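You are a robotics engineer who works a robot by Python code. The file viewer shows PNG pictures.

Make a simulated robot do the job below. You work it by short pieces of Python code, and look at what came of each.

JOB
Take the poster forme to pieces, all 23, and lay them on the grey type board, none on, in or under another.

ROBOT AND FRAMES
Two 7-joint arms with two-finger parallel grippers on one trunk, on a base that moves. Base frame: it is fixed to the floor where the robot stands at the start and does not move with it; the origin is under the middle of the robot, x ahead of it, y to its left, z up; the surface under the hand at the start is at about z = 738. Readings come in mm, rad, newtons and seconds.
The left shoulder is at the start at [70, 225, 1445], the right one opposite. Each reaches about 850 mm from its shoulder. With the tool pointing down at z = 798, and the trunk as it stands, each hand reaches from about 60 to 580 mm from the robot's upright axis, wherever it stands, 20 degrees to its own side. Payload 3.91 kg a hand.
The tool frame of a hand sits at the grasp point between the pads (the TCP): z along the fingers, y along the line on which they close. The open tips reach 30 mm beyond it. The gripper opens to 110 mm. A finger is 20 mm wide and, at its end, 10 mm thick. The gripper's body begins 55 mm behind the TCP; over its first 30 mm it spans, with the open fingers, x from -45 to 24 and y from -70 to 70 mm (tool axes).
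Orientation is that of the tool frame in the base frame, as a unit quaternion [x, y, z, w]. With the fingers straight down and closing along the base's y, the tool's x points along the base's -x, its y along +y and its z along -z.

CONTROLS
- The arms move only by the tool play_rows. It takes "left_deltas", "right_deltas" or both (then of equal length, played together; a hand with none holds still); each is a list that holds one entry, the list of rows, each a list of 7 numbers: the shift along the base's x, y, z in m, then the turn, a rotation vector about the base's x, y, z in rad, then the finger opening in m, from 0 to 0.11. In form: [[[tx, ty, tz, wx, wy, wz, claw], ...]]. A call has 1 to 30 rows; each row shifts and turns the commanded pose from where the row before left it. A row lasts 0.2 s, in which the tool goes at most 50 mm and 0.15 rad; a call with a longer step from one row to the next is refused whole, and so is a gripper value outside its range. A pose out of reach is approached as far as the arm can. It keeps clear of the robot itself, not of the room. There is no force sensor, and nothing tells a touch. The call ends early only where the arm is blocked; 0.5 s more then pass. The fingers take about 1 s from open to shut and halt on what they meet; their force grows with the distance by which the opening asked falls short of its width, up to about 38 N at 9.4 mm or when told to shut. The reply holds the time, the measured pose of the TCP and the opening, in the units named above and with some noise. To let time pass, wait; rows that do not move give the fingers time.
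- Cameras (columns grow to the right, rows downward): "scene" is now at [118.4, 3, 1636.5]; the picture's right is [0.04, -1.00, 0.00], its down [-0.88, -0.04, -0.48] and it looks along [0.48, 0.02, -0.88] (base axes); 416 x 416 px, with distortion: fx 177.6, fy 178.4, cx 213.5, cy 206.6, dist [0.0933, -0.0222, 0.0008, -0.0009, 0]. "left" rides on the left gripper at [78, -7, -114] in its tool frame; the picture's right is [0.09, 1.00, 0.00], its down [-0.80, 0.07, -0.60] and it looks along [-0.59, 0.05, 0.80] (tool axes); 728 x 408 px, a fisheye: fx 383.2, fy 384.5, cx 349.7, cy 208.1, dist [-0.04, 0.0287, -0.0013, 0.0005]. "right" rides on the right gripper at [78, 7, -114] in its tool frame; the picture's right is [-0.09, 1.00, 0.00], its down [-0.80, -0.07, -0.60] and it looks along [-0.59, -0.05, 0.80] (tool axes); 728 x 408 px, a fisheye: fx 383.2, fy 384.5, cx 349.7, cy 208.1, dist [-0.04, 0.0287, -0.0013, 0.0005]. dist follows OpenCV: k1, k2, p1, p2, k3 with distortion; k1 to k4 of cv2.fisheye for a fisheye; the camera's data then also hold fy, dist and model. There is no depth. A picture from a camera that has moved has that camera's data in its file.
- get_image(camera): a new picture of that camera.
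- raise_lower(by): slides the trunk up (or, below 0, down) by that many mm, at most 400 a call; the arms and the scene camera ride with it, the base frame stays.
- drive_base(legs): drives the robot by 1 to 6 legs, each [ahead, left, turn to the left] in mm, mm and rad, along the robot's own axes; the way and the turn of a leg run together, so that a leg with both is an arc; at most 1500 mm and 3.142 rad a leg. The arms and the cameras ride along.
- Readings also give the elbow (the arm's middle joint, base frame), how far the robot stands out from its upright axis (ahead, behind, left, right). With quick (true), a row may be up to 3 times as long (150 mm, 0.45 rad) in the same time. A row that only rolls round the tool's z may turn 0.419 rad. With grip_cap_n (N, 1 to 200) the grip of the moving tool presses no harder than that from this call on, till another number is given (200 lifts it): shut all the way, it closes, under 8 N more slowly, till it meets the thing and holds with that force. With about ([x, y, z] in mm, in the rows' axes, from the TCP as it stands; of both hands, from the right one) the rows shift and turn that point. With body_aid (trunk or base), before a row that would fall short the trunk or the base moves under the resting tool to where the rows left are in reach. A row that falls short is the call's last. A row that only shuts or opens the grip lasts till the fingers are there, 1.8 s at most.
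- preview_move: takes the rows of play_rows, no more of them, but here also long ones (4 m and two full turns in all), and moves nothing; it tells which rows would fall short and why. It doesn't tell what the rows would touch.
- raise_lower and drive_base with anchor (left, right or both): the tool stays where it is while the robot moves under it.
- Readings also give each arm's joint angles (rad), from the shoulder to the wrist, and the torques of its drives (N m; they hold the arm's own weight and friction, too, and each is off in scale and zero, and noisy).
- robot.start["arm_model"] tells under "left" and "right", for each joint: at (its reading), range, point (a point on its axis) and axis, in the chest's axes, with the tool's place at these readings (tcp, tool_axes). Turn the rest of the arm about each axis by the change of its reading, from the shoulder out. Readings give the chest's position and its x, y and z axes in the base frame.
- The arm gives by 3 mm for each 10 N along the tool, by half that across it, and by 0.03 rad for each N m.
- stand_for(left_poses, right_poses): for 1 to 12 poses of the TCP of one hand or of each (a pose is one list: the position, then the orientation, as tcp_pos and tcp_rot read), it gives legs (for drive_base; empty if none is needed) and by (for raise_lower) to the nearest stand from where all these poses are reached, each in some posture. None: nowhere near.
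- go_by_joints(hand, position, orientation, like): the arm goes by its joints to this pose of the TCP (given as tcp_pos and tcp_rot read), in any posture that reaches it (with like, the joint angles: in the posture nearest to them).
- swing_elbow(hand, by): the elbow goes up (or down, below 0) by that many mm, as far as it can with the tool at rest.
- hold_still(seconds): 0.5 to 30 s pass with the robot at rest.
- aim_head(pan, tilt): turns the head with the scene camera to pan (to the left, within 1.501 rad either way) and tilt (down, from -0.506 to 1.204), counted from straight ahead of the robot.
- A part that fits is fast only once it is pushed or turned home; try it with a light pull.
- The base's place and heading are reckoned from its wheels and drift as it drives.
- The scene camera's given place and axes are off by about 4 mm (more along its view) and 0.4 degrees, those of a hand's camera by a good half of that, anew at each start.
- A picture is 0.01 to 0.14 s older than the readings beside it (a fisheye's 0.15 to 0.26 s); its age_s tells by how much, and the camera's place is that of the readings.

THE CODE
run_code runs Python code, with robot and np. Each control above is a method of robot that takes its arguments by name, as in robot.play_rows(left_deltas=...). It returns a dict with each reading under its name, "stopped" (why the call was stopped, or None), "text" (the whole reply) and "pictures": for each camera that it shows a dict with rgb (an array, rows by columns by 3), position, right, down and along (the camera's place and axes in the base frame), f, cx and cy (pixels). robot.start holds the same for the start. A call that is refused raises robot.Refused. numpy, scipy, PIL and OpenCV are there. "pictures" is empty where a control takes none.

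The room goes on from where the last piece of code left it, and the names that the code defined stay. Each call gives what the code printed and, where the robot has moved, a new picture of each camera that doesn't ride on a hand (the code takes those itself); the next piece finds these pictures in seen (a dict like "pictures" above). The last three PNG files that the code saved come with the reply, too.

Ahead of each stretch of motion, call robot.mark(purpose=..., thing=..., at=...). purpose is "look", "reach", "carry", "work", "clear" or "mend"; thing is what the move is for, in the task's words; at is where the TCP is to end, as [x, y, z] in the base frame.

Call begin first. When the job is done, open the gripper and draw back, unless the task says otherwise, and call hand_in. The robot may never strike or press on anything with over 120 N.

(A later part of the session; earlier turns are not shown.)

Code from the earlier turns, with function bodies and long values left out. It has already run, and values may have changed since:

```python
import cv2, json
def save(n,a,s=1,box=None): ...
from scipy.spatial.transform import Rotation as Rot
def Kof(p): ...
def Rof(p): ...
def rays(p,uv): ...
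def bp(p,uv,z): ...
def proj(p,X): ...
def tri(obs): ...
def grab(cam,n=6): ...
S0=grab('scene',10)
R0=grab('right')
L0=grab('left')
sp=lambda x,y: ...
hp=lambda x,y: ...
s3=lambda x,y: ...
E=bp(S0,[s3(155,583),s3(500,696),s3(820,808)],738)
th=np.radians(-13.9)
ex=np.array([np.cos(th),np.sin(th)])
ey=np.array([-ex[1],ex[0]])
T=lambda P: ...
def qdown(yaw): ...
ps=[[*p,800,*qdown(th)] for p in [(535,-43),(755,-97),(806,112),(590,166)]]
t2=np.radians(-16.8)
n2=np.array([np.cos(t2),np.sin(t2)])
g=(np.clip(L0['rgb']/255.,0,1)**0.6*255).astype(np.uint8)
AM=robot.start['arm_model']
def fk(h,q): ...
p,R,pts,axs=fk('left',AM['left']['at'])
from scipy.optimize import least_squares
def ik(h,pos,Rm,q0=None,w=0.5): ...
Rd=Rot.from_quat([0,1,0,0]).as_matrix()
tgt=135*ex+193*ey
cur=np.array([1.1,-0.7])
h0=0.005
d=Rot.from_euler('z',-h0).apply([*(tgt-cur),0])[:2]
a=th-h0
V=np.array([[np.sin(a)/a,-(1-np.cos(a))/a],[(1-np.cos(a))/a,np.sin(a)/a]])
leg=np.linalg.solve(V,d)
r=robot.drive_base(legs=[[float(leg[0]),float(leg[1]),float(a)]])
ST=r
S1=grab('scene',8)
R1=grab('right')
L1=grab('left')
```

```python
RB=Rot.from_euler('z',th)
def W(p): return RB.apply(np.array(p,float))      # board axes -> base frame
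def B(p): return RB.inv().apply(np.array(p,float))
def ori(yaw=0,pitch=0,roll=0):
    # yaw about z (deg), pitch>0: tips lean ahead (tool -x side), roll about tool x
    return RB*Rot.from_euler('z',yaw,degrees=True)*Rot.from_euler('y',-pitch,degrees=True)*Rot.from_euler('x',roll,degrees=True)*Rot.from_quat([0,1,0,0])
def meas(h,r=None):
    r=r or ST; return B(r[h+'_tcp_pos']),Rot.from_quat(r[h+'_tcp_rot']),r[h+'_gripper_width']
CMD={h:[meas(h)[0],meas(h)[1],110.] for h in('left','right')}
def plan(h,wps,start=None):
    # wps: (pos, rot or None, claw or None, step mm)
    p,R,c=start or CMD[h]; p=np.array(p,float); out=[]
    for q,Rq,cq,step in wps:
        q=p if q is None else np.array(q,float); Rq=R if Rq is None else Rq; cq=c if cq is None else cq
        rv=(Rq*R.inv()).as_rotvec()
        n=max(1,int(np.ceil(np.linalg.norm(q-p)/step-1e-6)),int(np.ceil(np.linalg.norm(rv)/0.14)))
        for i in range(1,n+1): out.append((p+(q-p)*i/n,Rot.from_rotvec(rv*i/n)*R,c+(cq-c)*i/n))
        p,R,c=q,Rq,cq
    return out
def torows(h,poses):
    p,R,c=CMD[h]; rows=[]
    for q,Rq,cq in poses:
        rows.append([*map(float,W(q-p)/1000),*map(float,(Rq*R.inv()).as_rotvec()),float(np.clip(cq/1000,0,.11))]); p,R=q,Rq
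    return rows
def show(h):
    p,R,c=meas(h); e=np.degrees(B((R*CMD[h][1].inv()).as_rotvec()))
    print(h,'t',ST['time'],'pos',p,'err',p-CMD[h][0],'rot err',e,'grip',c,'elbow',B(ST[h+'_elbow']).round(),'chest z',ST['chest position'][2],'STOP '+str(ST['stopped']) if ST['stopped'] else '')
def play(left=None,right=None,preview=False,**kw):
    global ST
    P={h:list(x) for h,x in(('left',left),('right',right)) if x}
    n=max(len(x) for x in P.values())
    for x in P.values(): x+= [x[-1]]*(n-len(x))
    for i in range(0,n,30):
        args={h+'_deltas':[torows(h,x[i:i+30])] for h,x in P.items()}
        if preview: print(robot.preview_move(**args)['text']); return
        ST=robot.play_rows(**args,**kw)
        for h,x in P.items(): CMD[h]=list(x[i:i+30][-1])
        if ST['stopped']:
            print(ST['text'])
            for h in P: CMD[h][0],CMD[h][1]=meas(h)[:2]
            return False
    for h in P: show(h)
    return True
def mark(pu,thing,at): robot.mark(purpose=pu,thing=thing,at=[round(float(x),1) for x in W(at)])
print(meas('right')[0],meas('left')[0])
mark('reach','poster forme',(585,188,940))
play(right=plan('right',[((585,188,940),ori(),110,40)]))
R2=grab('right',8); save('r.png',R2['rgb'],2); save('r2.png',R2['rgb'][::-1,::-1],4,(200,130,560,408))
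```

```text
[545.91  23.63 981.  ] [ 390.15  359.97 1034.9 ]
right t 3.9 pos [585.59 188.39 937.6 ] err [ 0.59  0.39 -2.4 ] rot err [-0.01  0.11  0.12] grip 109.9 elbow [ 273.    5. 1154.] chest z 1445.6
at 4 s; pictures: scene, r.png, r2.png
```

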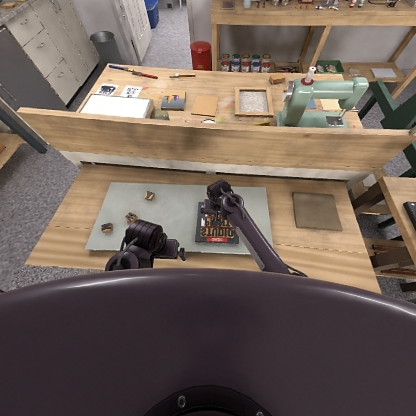

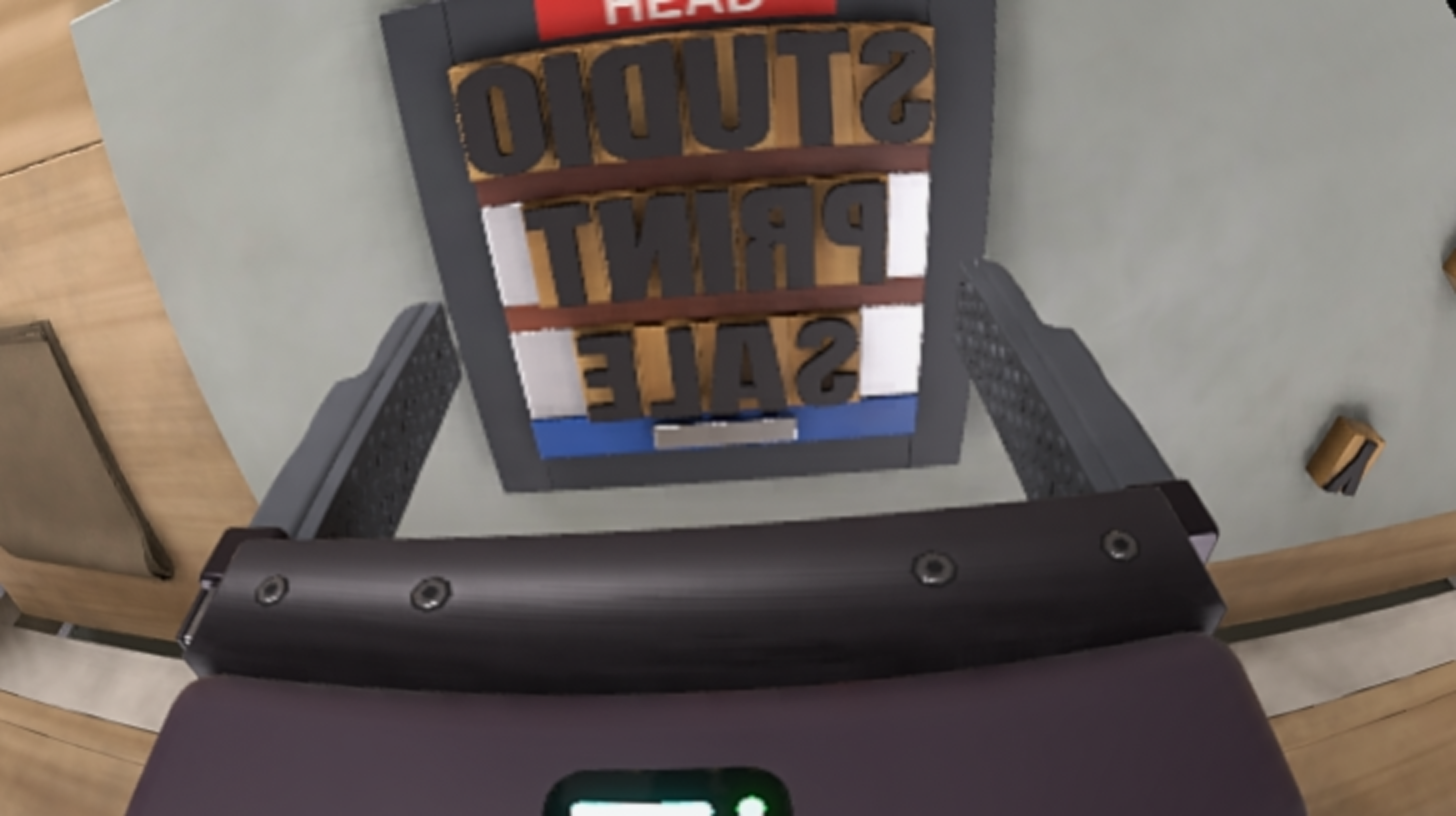

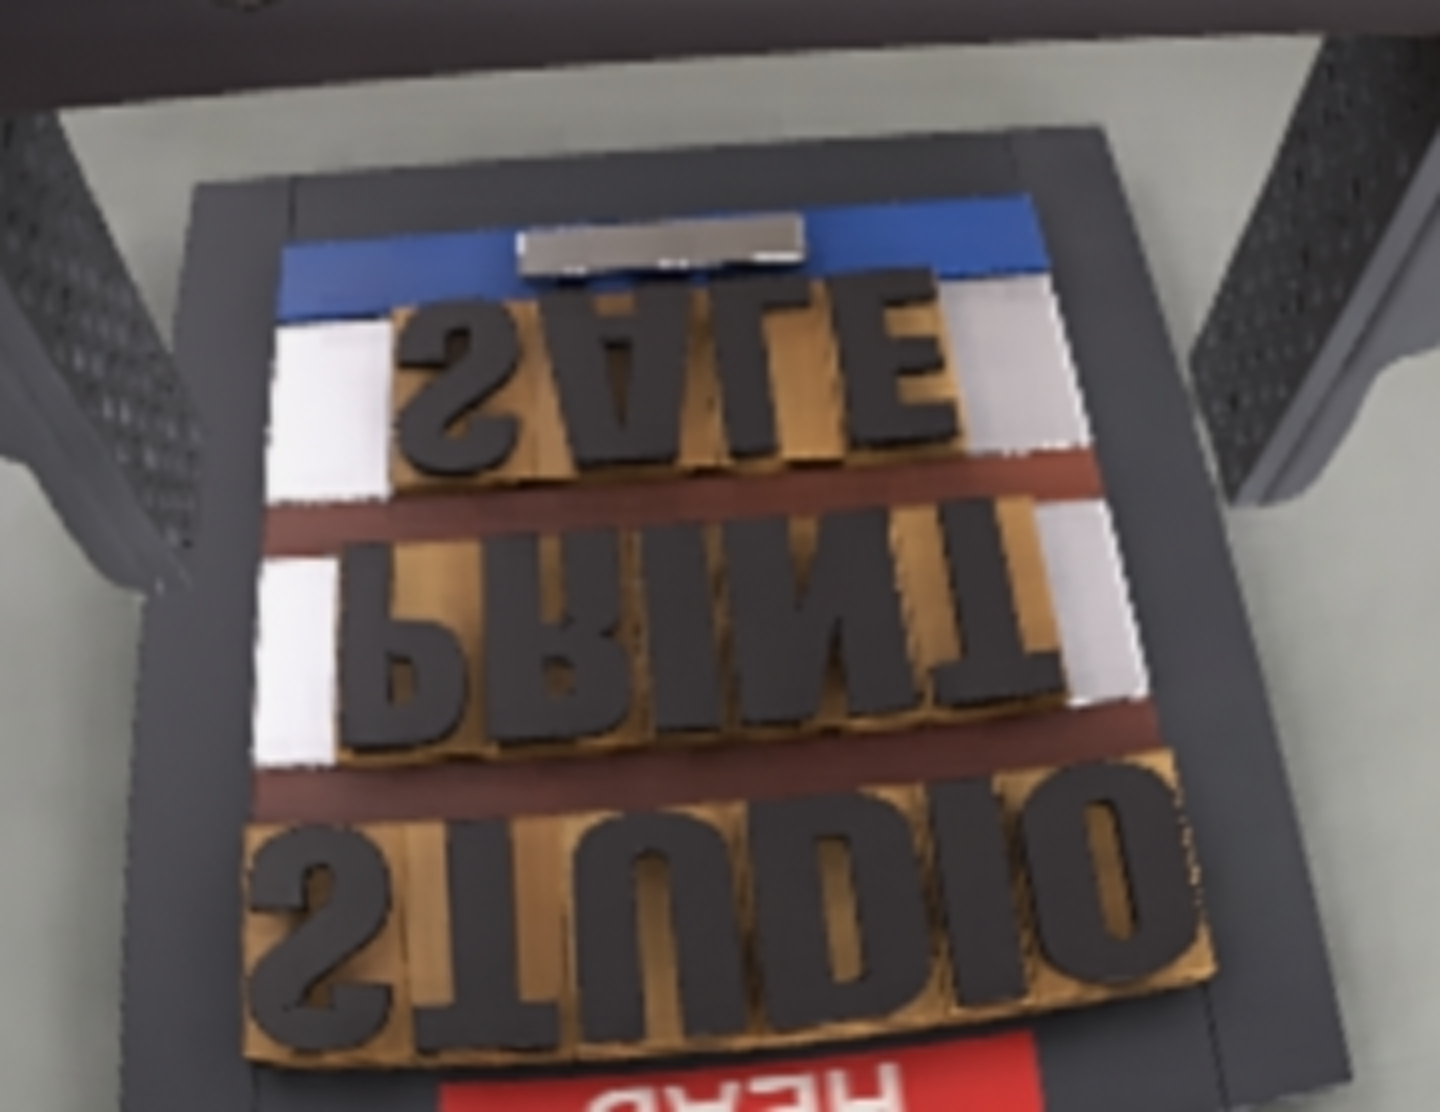

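```python
def ortho(p,z,u0,u1,v0,v1,s=5,grid=10,gamma=0.8):
    us=u1-(np.arange(int((u1-u0)*s))+.5)/s; vs=v1-(np.arange(int((v1-v0)*s))+.5)/s
    U,V=np.meshgrid(us,vs,indexing='ij'); X=W(np.c_[U.ravel(),V.ravel(),np.full(U.size,z)])
    uv=proj(p,X).reshape(*U.shape,2).astype(np.float32)
    im=cv2.remap(p['rgb'],uv[...,0],uv[...,1],cv2.INTER_CUBIC)
    if gamma!=1: im=((im/255.)**gamma*255).astype(np.uint8)
    if grid:
        for u in range(int(np.ceil(u0/grid))*grid,int(u1)+1,grid):
            y=int(round((u1-u)*s-.5)); cv2.line(im,(0,y),(8,y),(255,255,0),1); cv2.putText(im,str(u),(9,y+4),0,.38,(255,255,0),1)
            for v in range(int(np.ceil(v0/grid))*grid,int(v1)+1,grid):
                x=int(round((v1-v)*s-.5)); cv2.circle(im,(x,y),1,(0,255,0),-1)
        for v in range(int(np.ceil(v0/grid))*grid,int(v1)+1,grid):
            x=int(round((v1-v)*s-.5)); cv2.line(im,(x,0),(x,8),(255,255,0),1); cv2.putText(im,str(v),(x-11,20),0,.38,(255,255,0),1)
    return im
def trB(*o):
    X,e=tri(list(o)); return B(X),e
print('chase far right top',trB((R1,hp(841,476)),(R2,hp(504,491))))
print('chase far left top',trB((R1,hp(1184,446)),(R2,hp(959,463))))
print('chase near right top',trB((R1,hp(838,46)),(R2,hp(380,15)),(L1,hp(228,295))))
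print('chase near left top',trB((R1,hp(1268,78)),(L1,hp(561,303))))
print('blue far right',trB((R1,hp(892,444)),(R2,hp(540,458))))
print('white3 far right',trB((R1,hp(894,410)),(R2,hp(531,419))))
print('white3 near right',trB((R1,hp(898,336)),(R2,hp(512,333))))
print('white2 near right',trB((R1,hp(902,230)),(R2,hp(482,207))))
print('white2 near left',trB((R1,hp(1210,231)),(R2,hp(928,173)),(L1,hp(521,427))))
print('O near right',trB((R1,hp(902,107)),(R2,hp(448,68))))
print('S near left',trB((R1,hp(1234,126)),(R2,hp(935,27)),(L1,hp(515,347))))
print('board near right',trB((R2,hp(72,22)),(L1,hp(53,232))))
save('o1.png',ortho(R2,783,515,760,75,315,5)); save('o2.png',ortho(R1,783,515,760,75,315,5))
```

```text
chase far right top (array([735.7 ,  83.12, 790.71]), [1.75, 1.75])
chase far left top (array([734.28, 295.64, 794.09]), [1.57, 1.57])
chase near right top (array([516.8 ,  81.26, 785.28]), [2.34, 0.63, 2.05])
chase near left top (array([514.96, 296.11, 786.72]), [4.89, 4.89])
blue far right (array([711.03, 107.71, 797.96]), [1.43, 1.43])
white3 far right (array([691.06, 107.77, 796.28]), [1.45, 1.45])
white3 near right (array([650.47, 107.98, 793.68]), [1.52, 1.52])
white2 near right (array([596.44, 107.56, 794.3 ]), [1.94, 1.94])
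white2 near left (array([595.88, 271.03, 792.21]), [3.92, 0.34, 3.6])
O near right (array([541.68, 106.17, 796.31]), [1.27, 1.27])
S near left (array([539.93, 271.51, 795.09]), [4.3, 0.9, 5.15])
board near right (array([473.44, -79.  , 773.02]), [0.04, 0.04])
at 4 s; pictures: o1.png, o2.png
```

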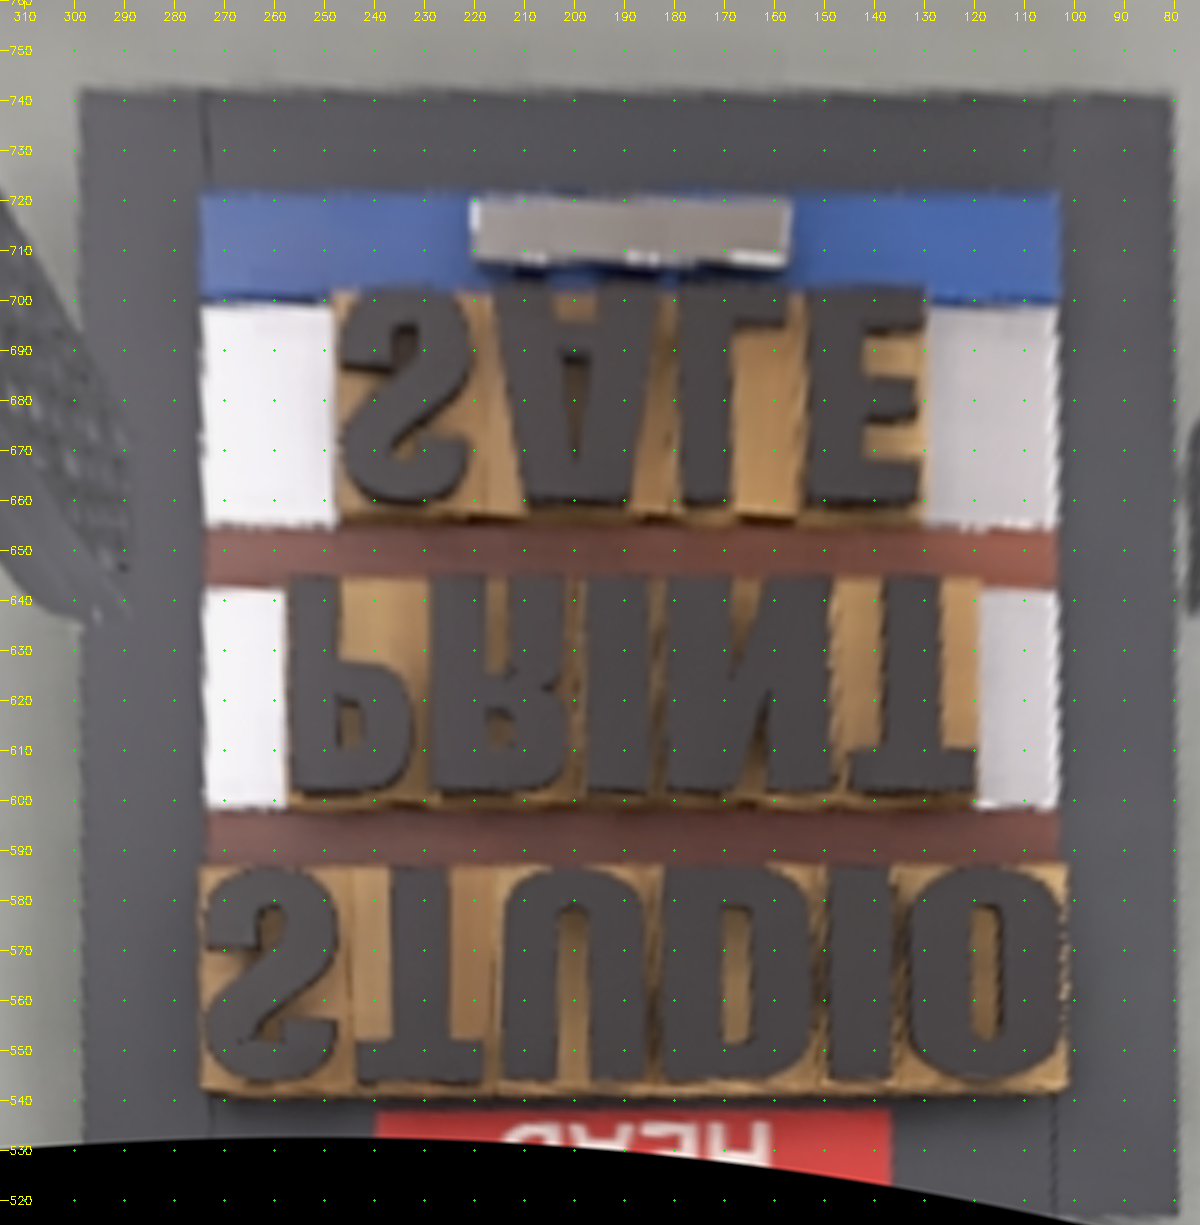

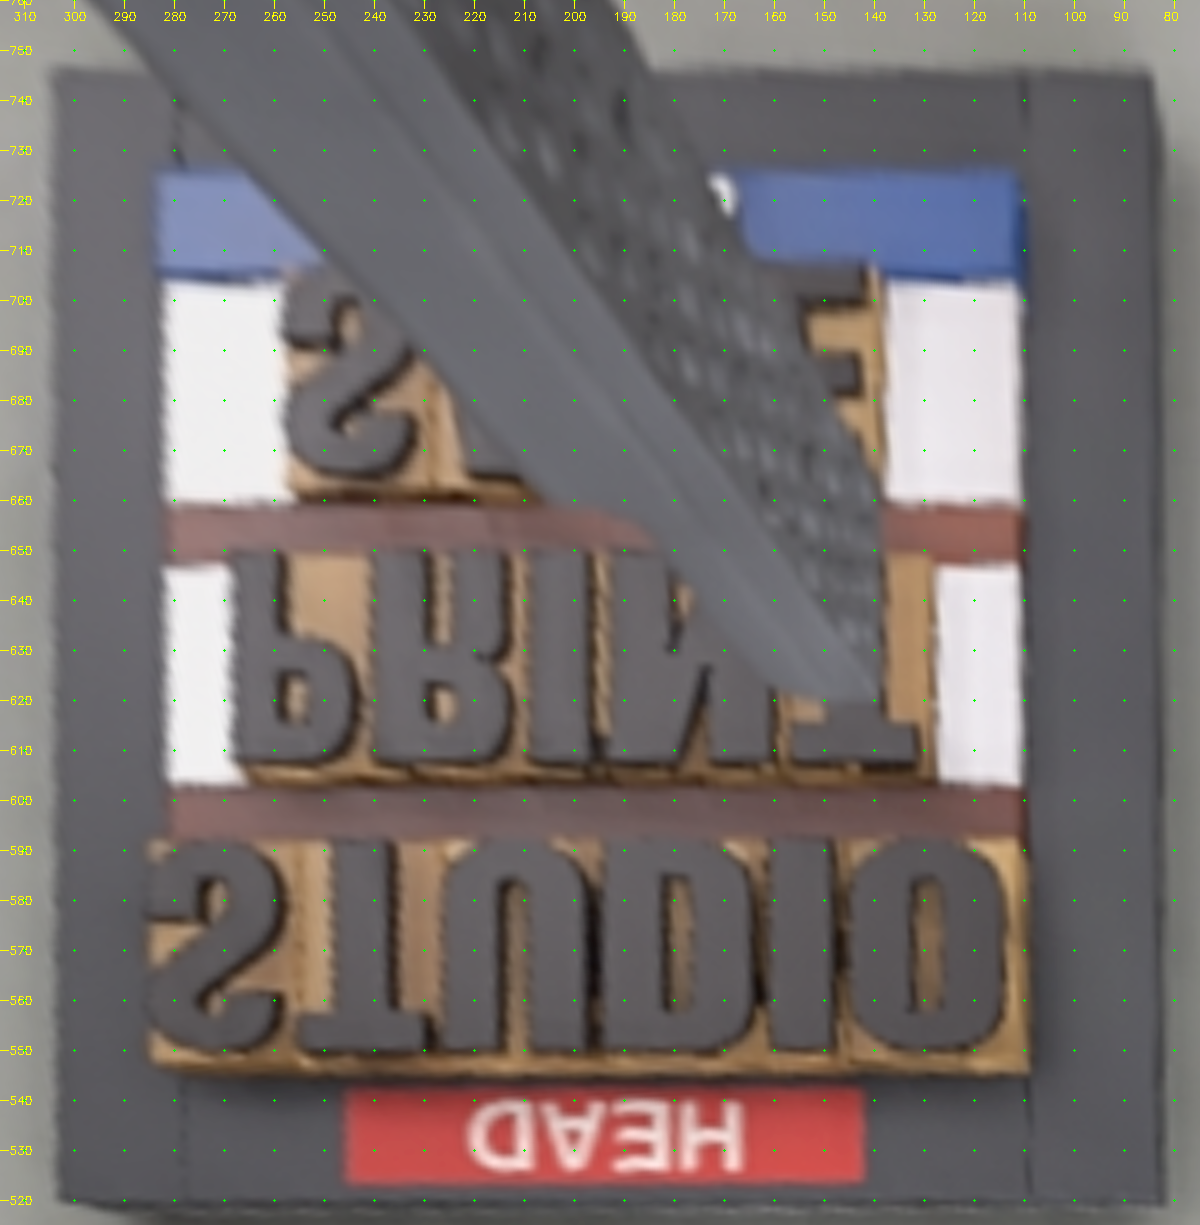

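```python
print(ST['text'])
for i in range(4):
    r=robot.get_image(camera='right'); p=r['pictures']['right']; print(B(p['position']),p['along'],p['age_s'],r.get('time'),r.get('right_tcp_pos'))
L2=grab('left',8); R2b=grab('right',8); S2=grab('scene',8)
print(B(L1['position']),B(L2['position']),B(R1['position']),B(R2['position']),B(R2b['position']))
def shift(a,b,box):
    x0,y0,x1,y1=box; f=lambda p:cv2.cvtColor(p['rgb'],cv2.COLOR_RGB2GRAY)[y0:y1,x0:x1].astype(np.float32)
    M=np.eye(2,3,dtype=np.float32); cc,M=cv2.findTransformECC(f(a),f(b),M,cv2.MOTION_TRANSLATION); return cc,M[:,2]
print(shift(L1,L2,(222,140,300,235)),shift(L1,L2,(570,150,660,250)),shift(R2,R2b,(240,20,470,240)),shift(S1,S2,(60,40,350,150)))
save('l.png',L2['rgb'],2); save('o1.png',ortho(L2,783,460,660,75,315,5))
```

```text
time: 3.9
left_tcp_pos: [464.3, 256.4, 1034.0]
left_tcp_rot: [0.12, 0.993, -0.001, -0.001]
left_gripper_width: 109.9
left_joint angles: [-0.632, 0.194, -0.248, 2.367, 0.042, -1.71, 0.272]
left_joint torques: [-0.1, -0.03, 0.44, 9.02, -0.05, -0.04, 0.0]
left_elbow: [154.2, 439.6, 1195.4]
right_tcp_pos: [613.7, 42.2, 937.6]
right_tcp_rot: [0.12, 0.993, 0.0, -0.001]
right_gripper_width: 109.9
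right_joint angles: [0.183, -0.099, -0.506, 1.346, -0.108, -1.553, 0.623]
right_joint torques: [14.84, -6.12, 0.25, 7.91, -0.2, 0.06, -0.03]
right_elbow: [266.5, -61.2, 1154.5]
right joints allow a turn about the tool's z of: [1.047, -6.109]
trunk travel left (down, up): [-940.0, 0.0]
robot x, y, heading: [175.7, 151.2, -0.239]
stands out: [504.0, 265.0, 341.0, 284.0]
chest position: [178.4, 151.1, 1445.6]
chest axes: [[0.9714, -0.2373, -0.0018], [0.2373, 0.9714, -0.0005], [0.0019, 0.0, 1.0]]
head pan, tilt: [0.042, 1.07]
[ 506.98  195.52 1052.1 ] [ 0.56 -0.19 -0.81] 0.195 None None
[ 506.98  195.52 1052.1 ] [ 0.56 -0.19 -0.81] 0.195 None None
[ 506.98  195.52 1052.1 ] [ 0.56 -0.19 -0.81] 0.195 None None
[ 506.98  195.52 1052.1 ] [ 0.56 -0.19 -0.81] 0.195 None None
[ 313.42  352.82 1147.3 ] [ 311.97  353.29 1149.1 ] [ 469.89   31.09 1094.9 ] [ 506.98  195.52 1052.1 ] [ 506.98  195.52 1052.1 ]
(0.9858622992985387, array([-0.73,  0.28], dtype=float32)) (0.9789786239648424, array([-0.57,  0.29], dtype=float32)) (0.9999925524460277, array([-0., -0.], dtype=float32)) (0.993003039858099, array([-0.04,  0.07], dtype=float32))
at 4 s; pictures: l.png, o1.png
```

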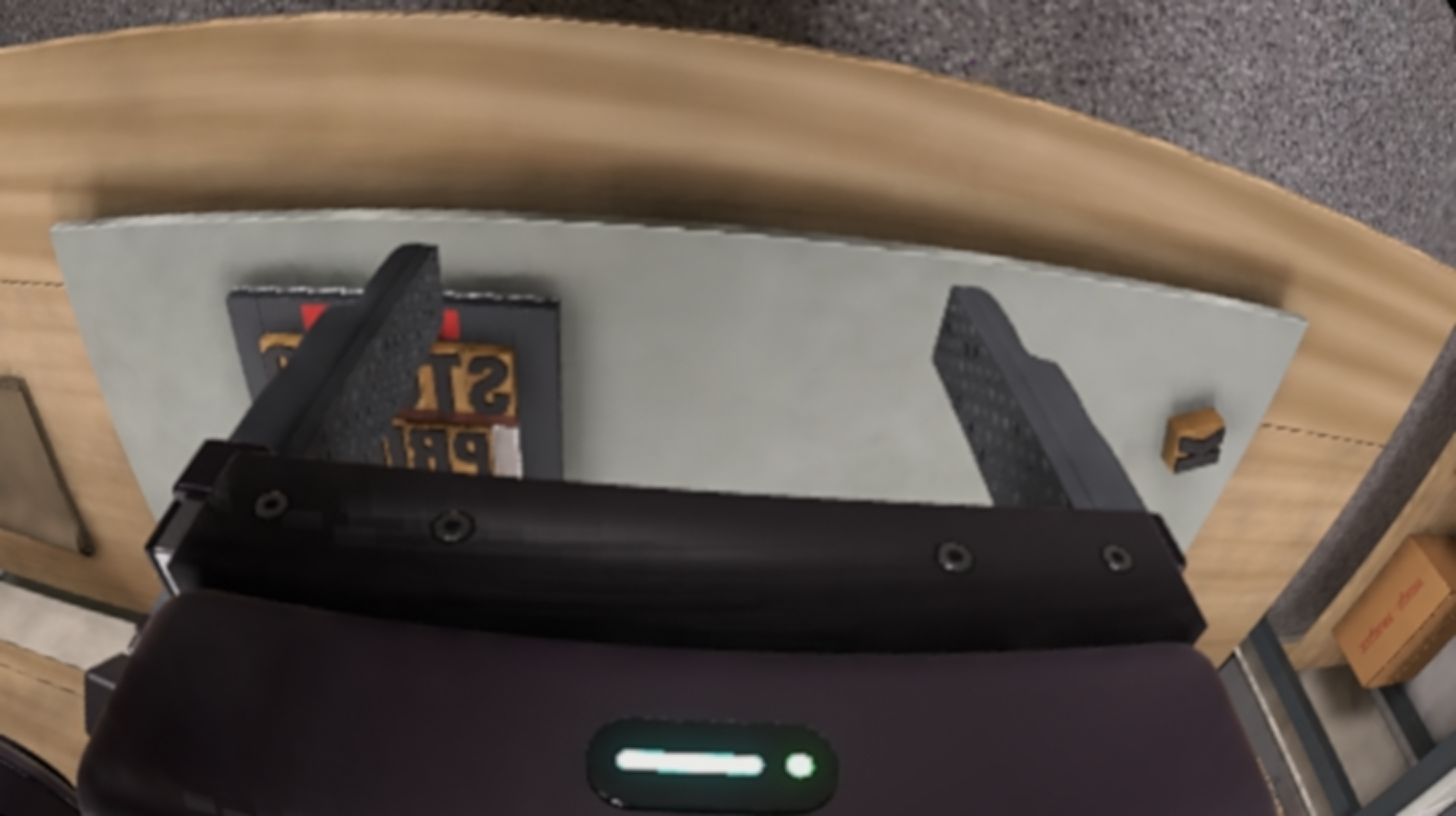

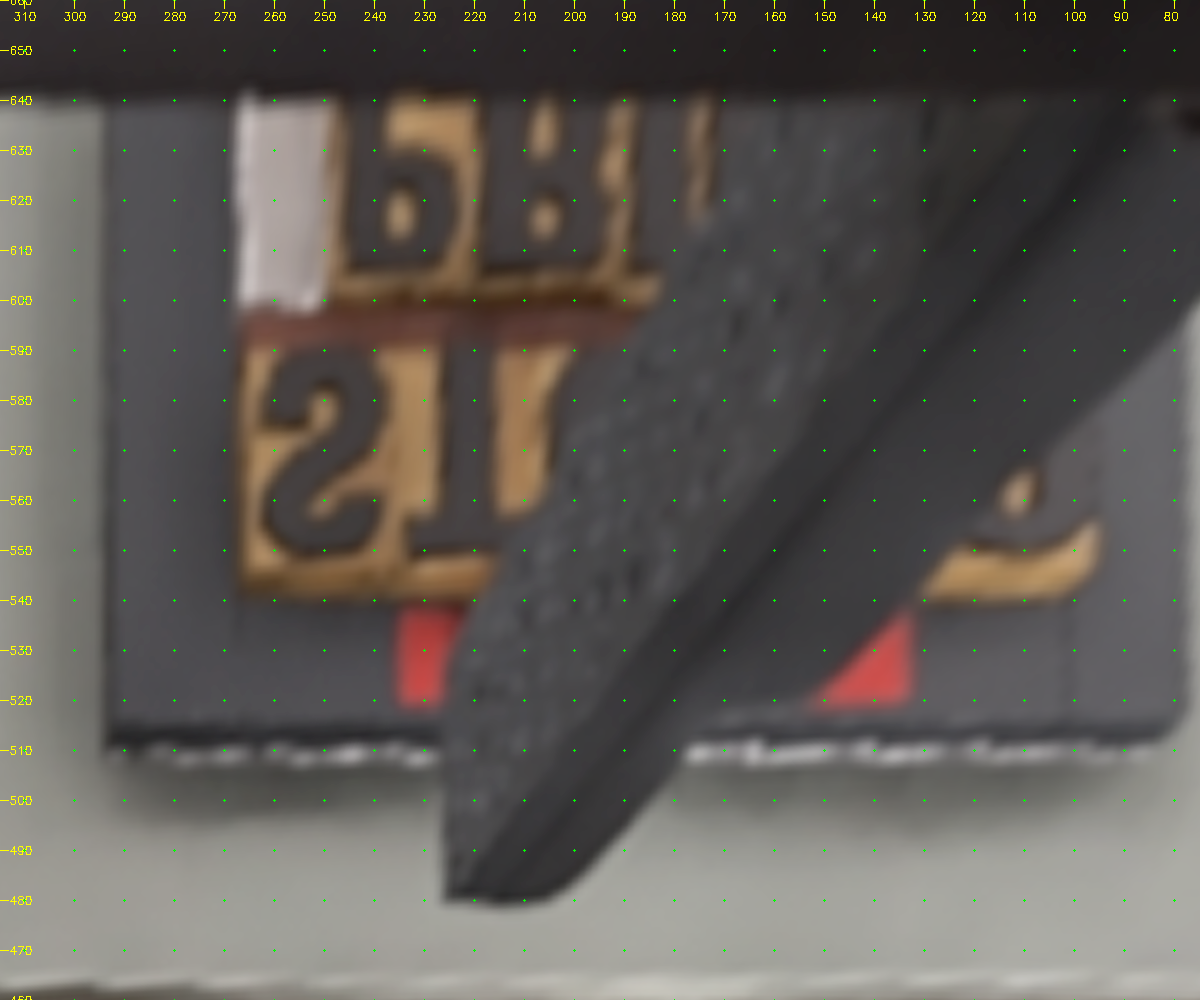

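```python
def chest(r=None):
    r=r or ST; return np.array(r['chest position']),np.array(r['chest axes']).T
def ikB(h,p,R,cz,q0=None):
    c,A=chest(); c=c.copy(); c[2]=cz
    q,e=ik(h,A.T@(W(p)-c),A.T@R.as_matrix(),q0,w=0.3)
    rg=np.array(AM[h]['range']); 
    return q,e,float(np.min(np.minimum(q-rg[:,0],rg[:,1]-q)))
for cz in(1330,1300,1270):
    print('chest',cz)
    for h,yaw,pts in(('left',-90,[(560,200,822),(680,200,822),(515,335,865),(515,515,865),(640,515,822),(740,420,815),(770,420,815),(560,260,880)]),('right',90,[(560,180,822),(680,180,822),(515,45,865),(515,-45,865),(710,-45,822),(760,0,815),(560,120,880)]),('right',0,[(705,189,822),(705,189,870)]),('left',0,[(705,189,822)])):
        o=[]
        for p in pts:
            q,e,m=ikB(h,p,ori(yaw),cz,ST[h+'_joint angles']); o.append((p,round(e,1),round(m,2),round(q[3],2),round(q[5],2)))
        print(h,yaw,o)
```

```text
chest 1330
left -90 [((560, 200, 822), np.float64(0.0), 0.34, np.float64(1.41), np.float64(-1.56)), ((680, 200, 822), np.float64(0.0), 0.24, np.float64(0.86), np.float64(-1.41)), ((515, 335, 865), np.float64(0.0), 0.3, np.float64(1.86), np.float64(-1.71)), ((515, 515, 865), np.float64(0.0), 0.25, np.float64(1.84), np.float64(-1.71)), ((640, 515, 822), np.float64(0.0), 0.51, np.float64(1.2), np.float64(-1.5)), ((740, 420, 815), np.float64(0.0), 0.5, np.float64(0.69), np.float64(-1.32)), ((770, 420, 815), np.float64(0.0), 0.35, np.float64(0.39), np.float64(-1.21)), ((560, 260, 880), np.float64(0.0), 0.26, np.float64(1.68), np.float64(-1.75))]
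right 90 [((560, 180, 822), np.float64(0.0), 0.34, np.float64(1.34), np.float64(-1.53)), ((680, 180, 822), np.float64(0.0), 0.28, np.float64(0.76), np.float64(-1.32)), ((515, 45, 865), np.float64(0.0), 0.27, np.float64(1.83), np.float64(-1.74)), ((515, -45, 865), np.float64(0.0), 0.21, np.float64(1.86), np.float64(-1.74)), ((710, -45, 822), np.float64(0.0), 0.43, np.float64(0.76), np.float64(-1.21)), ((760, 0, 815), np.float64(0.0), 0.36, np.float64(0.4), np.float64(-1.16)), ((560, 120, 880), np.float64(0.0), 0.23, np.float64(1.64), np.float64(-1.78))]
right 0 [((705, 189, 822), np.float64(0.0), 0.17, np.float64(0.7), np.float64(-1.36)), ((705, 189, 870), np.float64(0.0), 0.18, np.float64(0.91), np.float64(-1.52))]
left 0 [((705, 189, 822), np.float64(0.0), 0.13, np.float64(0.69), np.float64(-1.36))]
chest 1300
left -90 [((560, 200, 822), np.float64(0.0), 0.31, np.float64(1.5), np.float64(-1.65)), ((680, 200, 822), np.float64(0.0), 0.23, np.float64(0.98), np.float64(-1.51)), ((515, 335, 865), np.float64(0.0), 0.21, np.float64(1.94), np.float64(-1.79)), ((515, 515, 865), np.float64(0.0), 0.21, np.float64(1.92), np.float64(-1.8)), ((640, 515, 822), np.float64(0.0), 0.39, np.float64(1.32), np.float64(-1.62)), ((740, 420, 815), np.float64(0.0), 0.49, np.float64(0.82), np.float64(-1.43)), ((770, 420, 815), np.float64(0.0), 0.48, np.float64(0.58), np.float64(-1.34)), ((560, 260, 880), np.float64(0.0), 0.17, np.float64(1.75), np.float64(-1.84))]
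right 90 [((560, 180, 822), np.float64(0.0), 0.27, np.float64(1.44), np.float64(-1.66)), ((680, 180, 822), np.float64(0.0), 0.27, np.float64(0.87), np.float64(-1.44)), ((515, 45, 865), np.float64(0.0), 0.19, np.float64(1.92), np.float64(-1.82)), ((515, -45, 865), np.float64(0.0), 0.16, np.float64(1.95), np.float64(-1.82)), ((710, -45, 822), np.float64(0.0), 0.28, np.float64(0.83), np.float64(-1.31)), ((760, 0, 815), np.float64(0.0), 0.49, np.float64(0.53), np.float64(-1.25)), ((560, 120, 880), np.float64(0.0), 0.14, np.float64(1.72), np.float64(-1.86))]
right 0 [((705, 189, 822), np.float64(0.0), 0.18, np.float64(0.84), np.float64(-1.47)), ((705, 189, 870), np.float64(0.0), 0.17, np.float64(1.0), np.float64(-1.61))]
left 0 [((705, 189, 822), np.float64(0.0), 0.15, np.float64(0.83), np.float64(-1.46))]
chest 1270
left -90 [((560, 200, 822), np.float64(0.0), 0.27, np.float64(1.58), np.float64(-1.74)), ((680, 200, 822), np.float64(0.0), 0.21, np.float64(1.07), np.float64(-1.6)), ((515, 335, 865), np.float64(0.0), 0.13, np.float64(2.01), np.float64(-1.88)), ((515, 515, 865), np.float64(0.0), 0.13, np.float64(2.0), np.float64(-1.88)), ((640, 515, 822), np.float64(0.0), 0.29, np.float64(1.42), np.float64(-1.72)), ((740, 420, 815), np.float64(0.0), 0.46, np.float64(0.93), np.float64(-1.54)), ((770, 420, 815), np.float64(0.0), 0.47, np.float64(0.71), np.float64(-1.45)), ((560, 260, 880), np.float64(0.0), 0.09, np.float64(1.81), np.float64(-1.92))]
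right 90 [((560, 180, 822), np.float64(0.0), 0.22, np.float64(1.54), np.float64(-1.76)), ((680, 180, 822), np.float64(0.0), 0.23, np.float64(0.97), np.float64(-1.57)), ((515, 45, 865), np.float64(0.0), 0.1, np.float64(2.0), np.float64(-1.9)), ((515, -45, 865), np.float64(0.0), 0.11, np.float64(2.03), np.float64(-1.9)), ((710, -45, 822), np.float64(0.0), 0.07, np.float64(0.84), np.float64(-1.37)), ((760, 0, 815), np.float64(0.0), 0.49, np.float64(0.64), np.float64(-1.36)), ((560, 120, 880), np.float64(0.0), 0.06, np.float64(1.79), np.float64(-1.95))]
right 0 [((705, 189, 822), np.float64(0.0), 0.18, np.float64(0.95), np.float64(-1.56)), ((705, 189, 870), np.float64(0.0), 0.17, np.float64(1.08), np.float64(-1.69))]
left 0 [((705, 189, 822), np.float64(0.0), 0.16, np.float64(0.94), np.float64(-1.56))]
at 4 s; pictures: none, as the robot has not moved
```

```python
print(ikB('right',(585,188,938),ori(),1320,ST['right_joint angles']))
mark('reach','poster forme',(585,188,938))
ST=robot.raise_lower(by=-125,anchor='right'); print(ST['text'])
CMD['left'][0]=meas('left')[0]; show('left'); show('right')
R3=grab('right',6); save('o1.png',ortho(R3,783,515,760,75,315,5))
```

```text
(array([ 0.2 , -0.15, -0.48,  1.64, -0.11, -1.89,  0.6 ]), np.float64(0.0001839106158103931), 0.11676174359737179)
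time: 5.8
left_tcp_pos: [465.1, 256.6, 946.5]
left_tcp_rot: [0.12, 0.993, -0.001, -0.001]
left_gripper_width: 109.9
left_joint angles: [-0.63, 0.194, -0.248, 2.367, 0.047, -1.712, 0.267]
left_joint torques: [-0.36, 0.89, 0.12, 8.65, -0.19, 0.09, 0.01]
left_elbow: [153.4, 440.3, 1105.8]
right_tcp_pos: [614.9, 41.9, 938.0]
right_tcp_rot: [0.119, 0.993, 0.0, -0.001]
right_gripper_width: 109.9
right_joint angles: [0.183, -0.127, -0.482, 1.578, -0.12, -1.799, 0.614]
right_joint torques: [14.76, -6.61, -0.2, 7.36, -0.06, 0.1, 0.05]
right_elbow: [273.0, -55.0, 1065.2]
right hand out of reach, approached as far as the arm can: row 1
trunk travel left (down, up): [-851.0, 89.0]
robot x, y, heading: [175.7, 151.2, -0.239]
stands out: [504.0, 265.0, 341.0, 286.0]
chest position: [179.4, 151.4, 1355.1]
chest axes: [[0.9714, -0.2372, -0.0021], [0.2372, 0.9714, -0.0008], [0.0022, 0.0002, 1.0]]
head pan, tilt: [0.042, 1.07]
left t 5.8 pos [389.84 360.82 946.5 ] err [0. 0. 0.] rot err [ 0.01 -0.11  0.  ] grip 109.9 elbow [  43.  464. 1106.] chest z 1355.1 
right t 5.8 pos [586.83 188.39 938.  ] err [ 1.83  0.39 -2.  ] rot err [-0.01  0.11  0.23] grip 109.9 elbow [ 278.   12. 1065.] chest z 1355.1
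at 6 s; pictures: scene, o1.png
```

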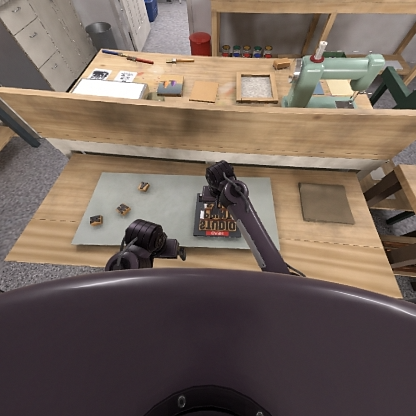

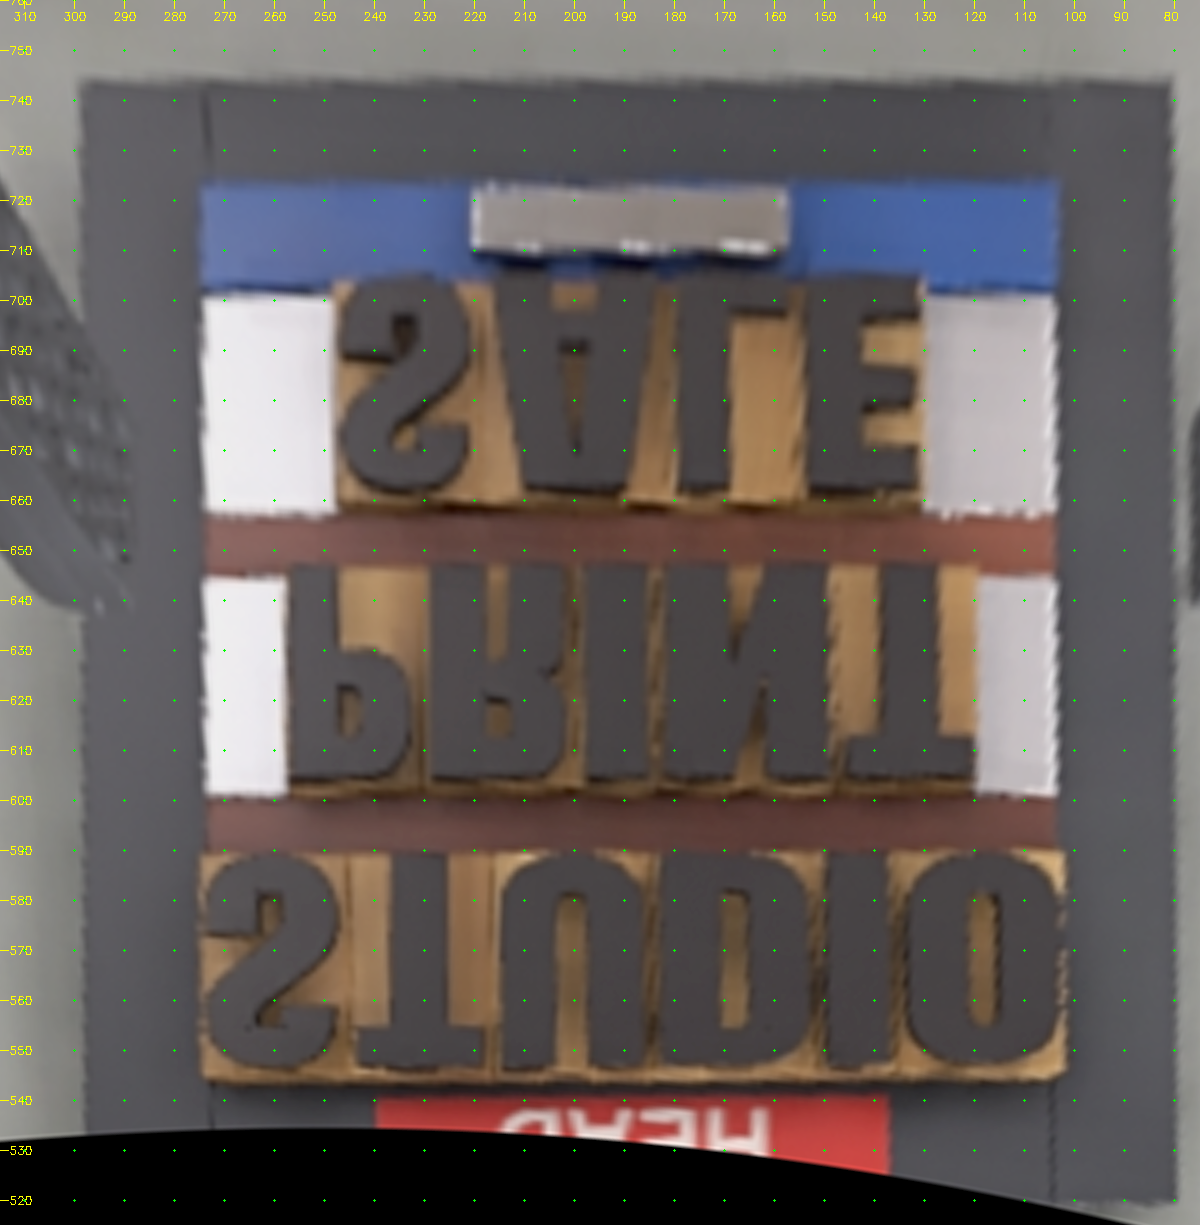

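```python
a=plan('left',[((640,372,915),ori(-90,25),110,30)]); b=plan('right',[((690,189,900),ori(),80,12)])
print(len(a),len(b))
play(left=a,right=b,preview=True)
mark('reach','blue stick of the forme',(690,189,865))
if play(left=a,right=b):
    R4=grab('right',6); L4=grab('left',6); ST4=ST
    save('l.png',L4['rgb'][::-1,::-1],2); save('r.png',R4['rgb'][::-1,::-1],2)
```

```text
12 10
left hand would fall short: row 1, 2, 3, 4, 5, 6, 7, 8, 9, 10, 11, 12 (row 1: the arm would meet the robot's body; short by 16.0 mm and 0.105 rad; another posture of the arm reaches the last pose; with body_aid the robot looks for a place from which the rows are in reach)
right hand would fall short: row 3, 4, 5, 6, 7, 8, 9, 10 (row 3: the arm would meet the robot's body; short by 8.0 mm and 0.0 rad; another posture of the arm reaches the last pose; with body_aid the robot looks for a place from which the rows are in reach)
left t 7.7 pos [394.37 358.74 943.9 ] err [-245.63  -13.26   28.9 ] rot err [19.08 19.46 86.53] grip 109.9 elbow [  46.  458. 1103.] chest z 1355.1 
right t 7.7 pos [595.08 188.78 934.8 ] err [-94.92  -0.22  34.8 ] rot err [-0.13  0.1  -0.24] grip 107.0 elbow [ 283.   10. 1071.] chest z 1355.1
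at 8 s; pictures: scene, l.png, r.png
```

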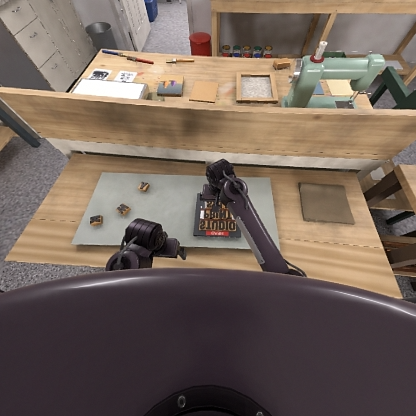

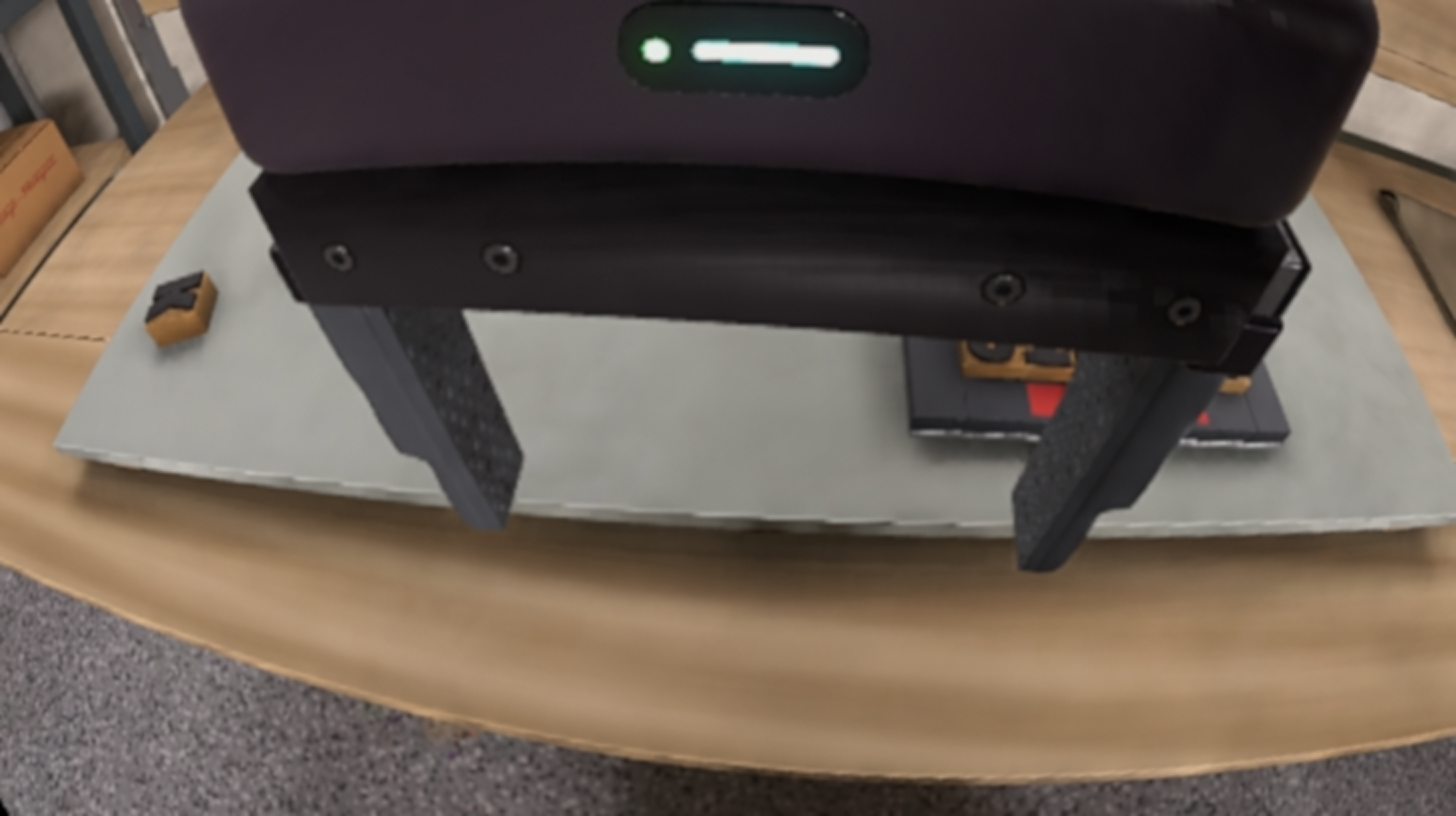

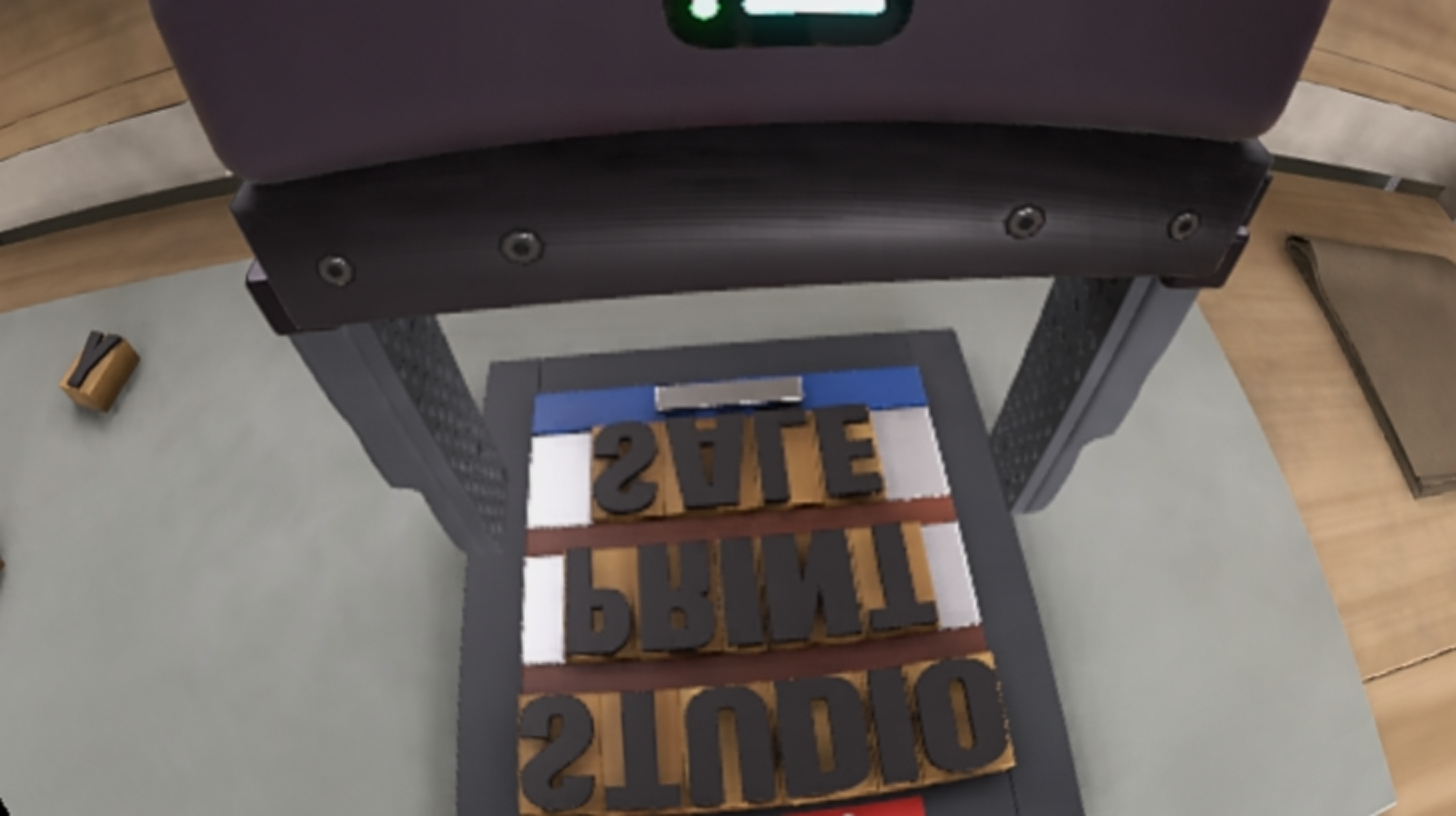

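```python
print(ST['text'])
for h in CMD: CMD[h]=[*meas(h)]
def pv(left=None,right=None):
    P={h:list(x) for h,x in(('left',left),('right',right)) if x}
    n=max(len(x) for x in P.values())
    for x in P.values(): x+= [x[-1]]*(n-len(x))
    r=robot.preview_move(**{h+'_deltas':[torows(h,x[:30])] for h,x in P.items()}); return r['text']
print('1',pv(right=plan('right',[((690,189,900),ori(),80,12)])))
print('2',pv(right=plan('right',[((690,189,900),ori(),80,40)])))
print('3',pv(right=plan('right',[((600,150,900),ori(),80,20),((705,189,830),ori(),80,20)])))
print('4',pv(right=plan('right',[((680,180,830),ori(90),80,20)])))
print('5',pv(left=plan('left',[((640,372,915),ori(-90,25),110,30)])))
print('6',pv(left=plan('left',[((640,372,915),ori(0),110,30)])))
print('7',pv(left=plan('left',[((500,372,915),ori(0),110,30),((640,372,900),ori(-90,25),110,30)])))
print('8',pv(left=plan('left',[((500,372,915),ori(0),110,30),((640,372,900),ori(-90,0),110,30),((705,189,830),ori(0,0),110,30)])))
```

```text
time: 7.7
left_tcp_pos: [469.0, 253.5, 943.9]
left_tcp_rot: [0.137, 0.991, -0.006, 0.002]
left_gripper_width: 109.9
left_joint angles: [-0.625, 0.169, -0.236, 2.36, 0.038, -1.705, 0.216]
left_joint torques: [-0.08, 0.46, 0.29, 8.96, -0.07, 0.0, -0.02]
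left_elbow: [155.1, 433.6, 1103.1]
left hand out of reach, approached as far as the arm can: row 1 (row 1: the arm would meet the robot's body; short by 16.0 mm and 0.105 rad)
right_tcp_pos: [623.0, 40.3, 934.8]
right_tcp_rot: [0.123, 0.992, -0.001, -0.001]
right_gripper_width: 107.0
right_joint angles: [0.209, -0.136, -0.471, 1.532, -0.117, -1.784, 0.611]
right_joint torques: [16.28, -7.63, -0.12, 7.81, -0.16, -0.03, -0.02]
right_elbow: [277.4, -58.2, 1071.0]
left joints allow a turn about the tool's z of: [0.0, -3.142]
right joints allow a turn about the tool's z of: [3.491, 0.0]
trunk travel left (down, up): [-851.0, 89.0]
robot x, y, heading: [175.7, 151.2, -0.239]
stands out: [514.0, 265.0, 333.0, 286.0]
chest position: [179.3, 151.4, 1355.1]
chest axes: [[0.9714, -0.2372, -0.002], [0.2372, 0.9714, -0.0007], [0.0021, 0.0002, 1.0]]
head pan, tilt: [0.042, 1.07]
1 right hand would fall short: row 3, 4, 5, 6, 7, 8, 9 (row 3: the arm would meet the robot's body; short by 11.0 mm and 0.0 rad; another posture of the arm reaches the last pose; with body_aid the robot looks for a place from which the rows are in reach)
2 right hand would fall short: row 1, 2, 3 (row 1: the arm would meet the robot's body; short by 11.0 mm and 0.0 rad; another posture of the arm reaches the last pose; with body_aid the robot looks for a place from which the rows are in reach)
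3 every row is in reach
4 right hand would fall short: row 2, 3, 4, 5, 6, 7, 8, 9, 10, 11, 12 (row 2: the arm would meet the robot's body; short by 8.0 mm and 0.105 rad; another posture of the arm reaches the last pose; with body_aid the robot looks for a place from which the rows are in reach)
5 left hand would fall short: row 1, 2, 3, 4, 5, 6, 7, 8, 9, 10, 11, 12 (row 1: the arm would meet the robot's body; short by 21.0 mm and 0.14 rad; another posture of the arm reaches the last pose; with body_aid the robot looks for a place from which the rows are in reach)
6 left hand would fall short: row 2, 3, 4, 5, 6, 7, 8, 9 (row 2: the arm would meet the robot's body; short by 28.0 mm and 0.0 rad; another posture of the arm reaches the last pose; with body_aid the robot looks for a place from which the rows are in reach)
7 left hand would fall short: row 2, 3, 4, 5, 6, 7, 8, 9, 10, 11, 12, 13, 14, 15, 16 (row 2: the arm would meet the robot's body; short by 6.0 mm and 0.0 rad; another posture of the arm reaches the last pose; with body_aid the robot looks for a place from which the rows are in reach)
8 left hand would fall short: row 2, 3, 4, 5, 6, 7, 8, 9, 10, 11, 12, 13, 14, 15, 16, 24, 25, 26, 27, 28 (row 2: the arm would meet the robot's body; short by 6.0 mm and 0.0 rad; another posture of the arm reaches the last pose; with body_aid the robot looks for a place from which the rows are in reach)
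at 8 s; pictures: scene
```

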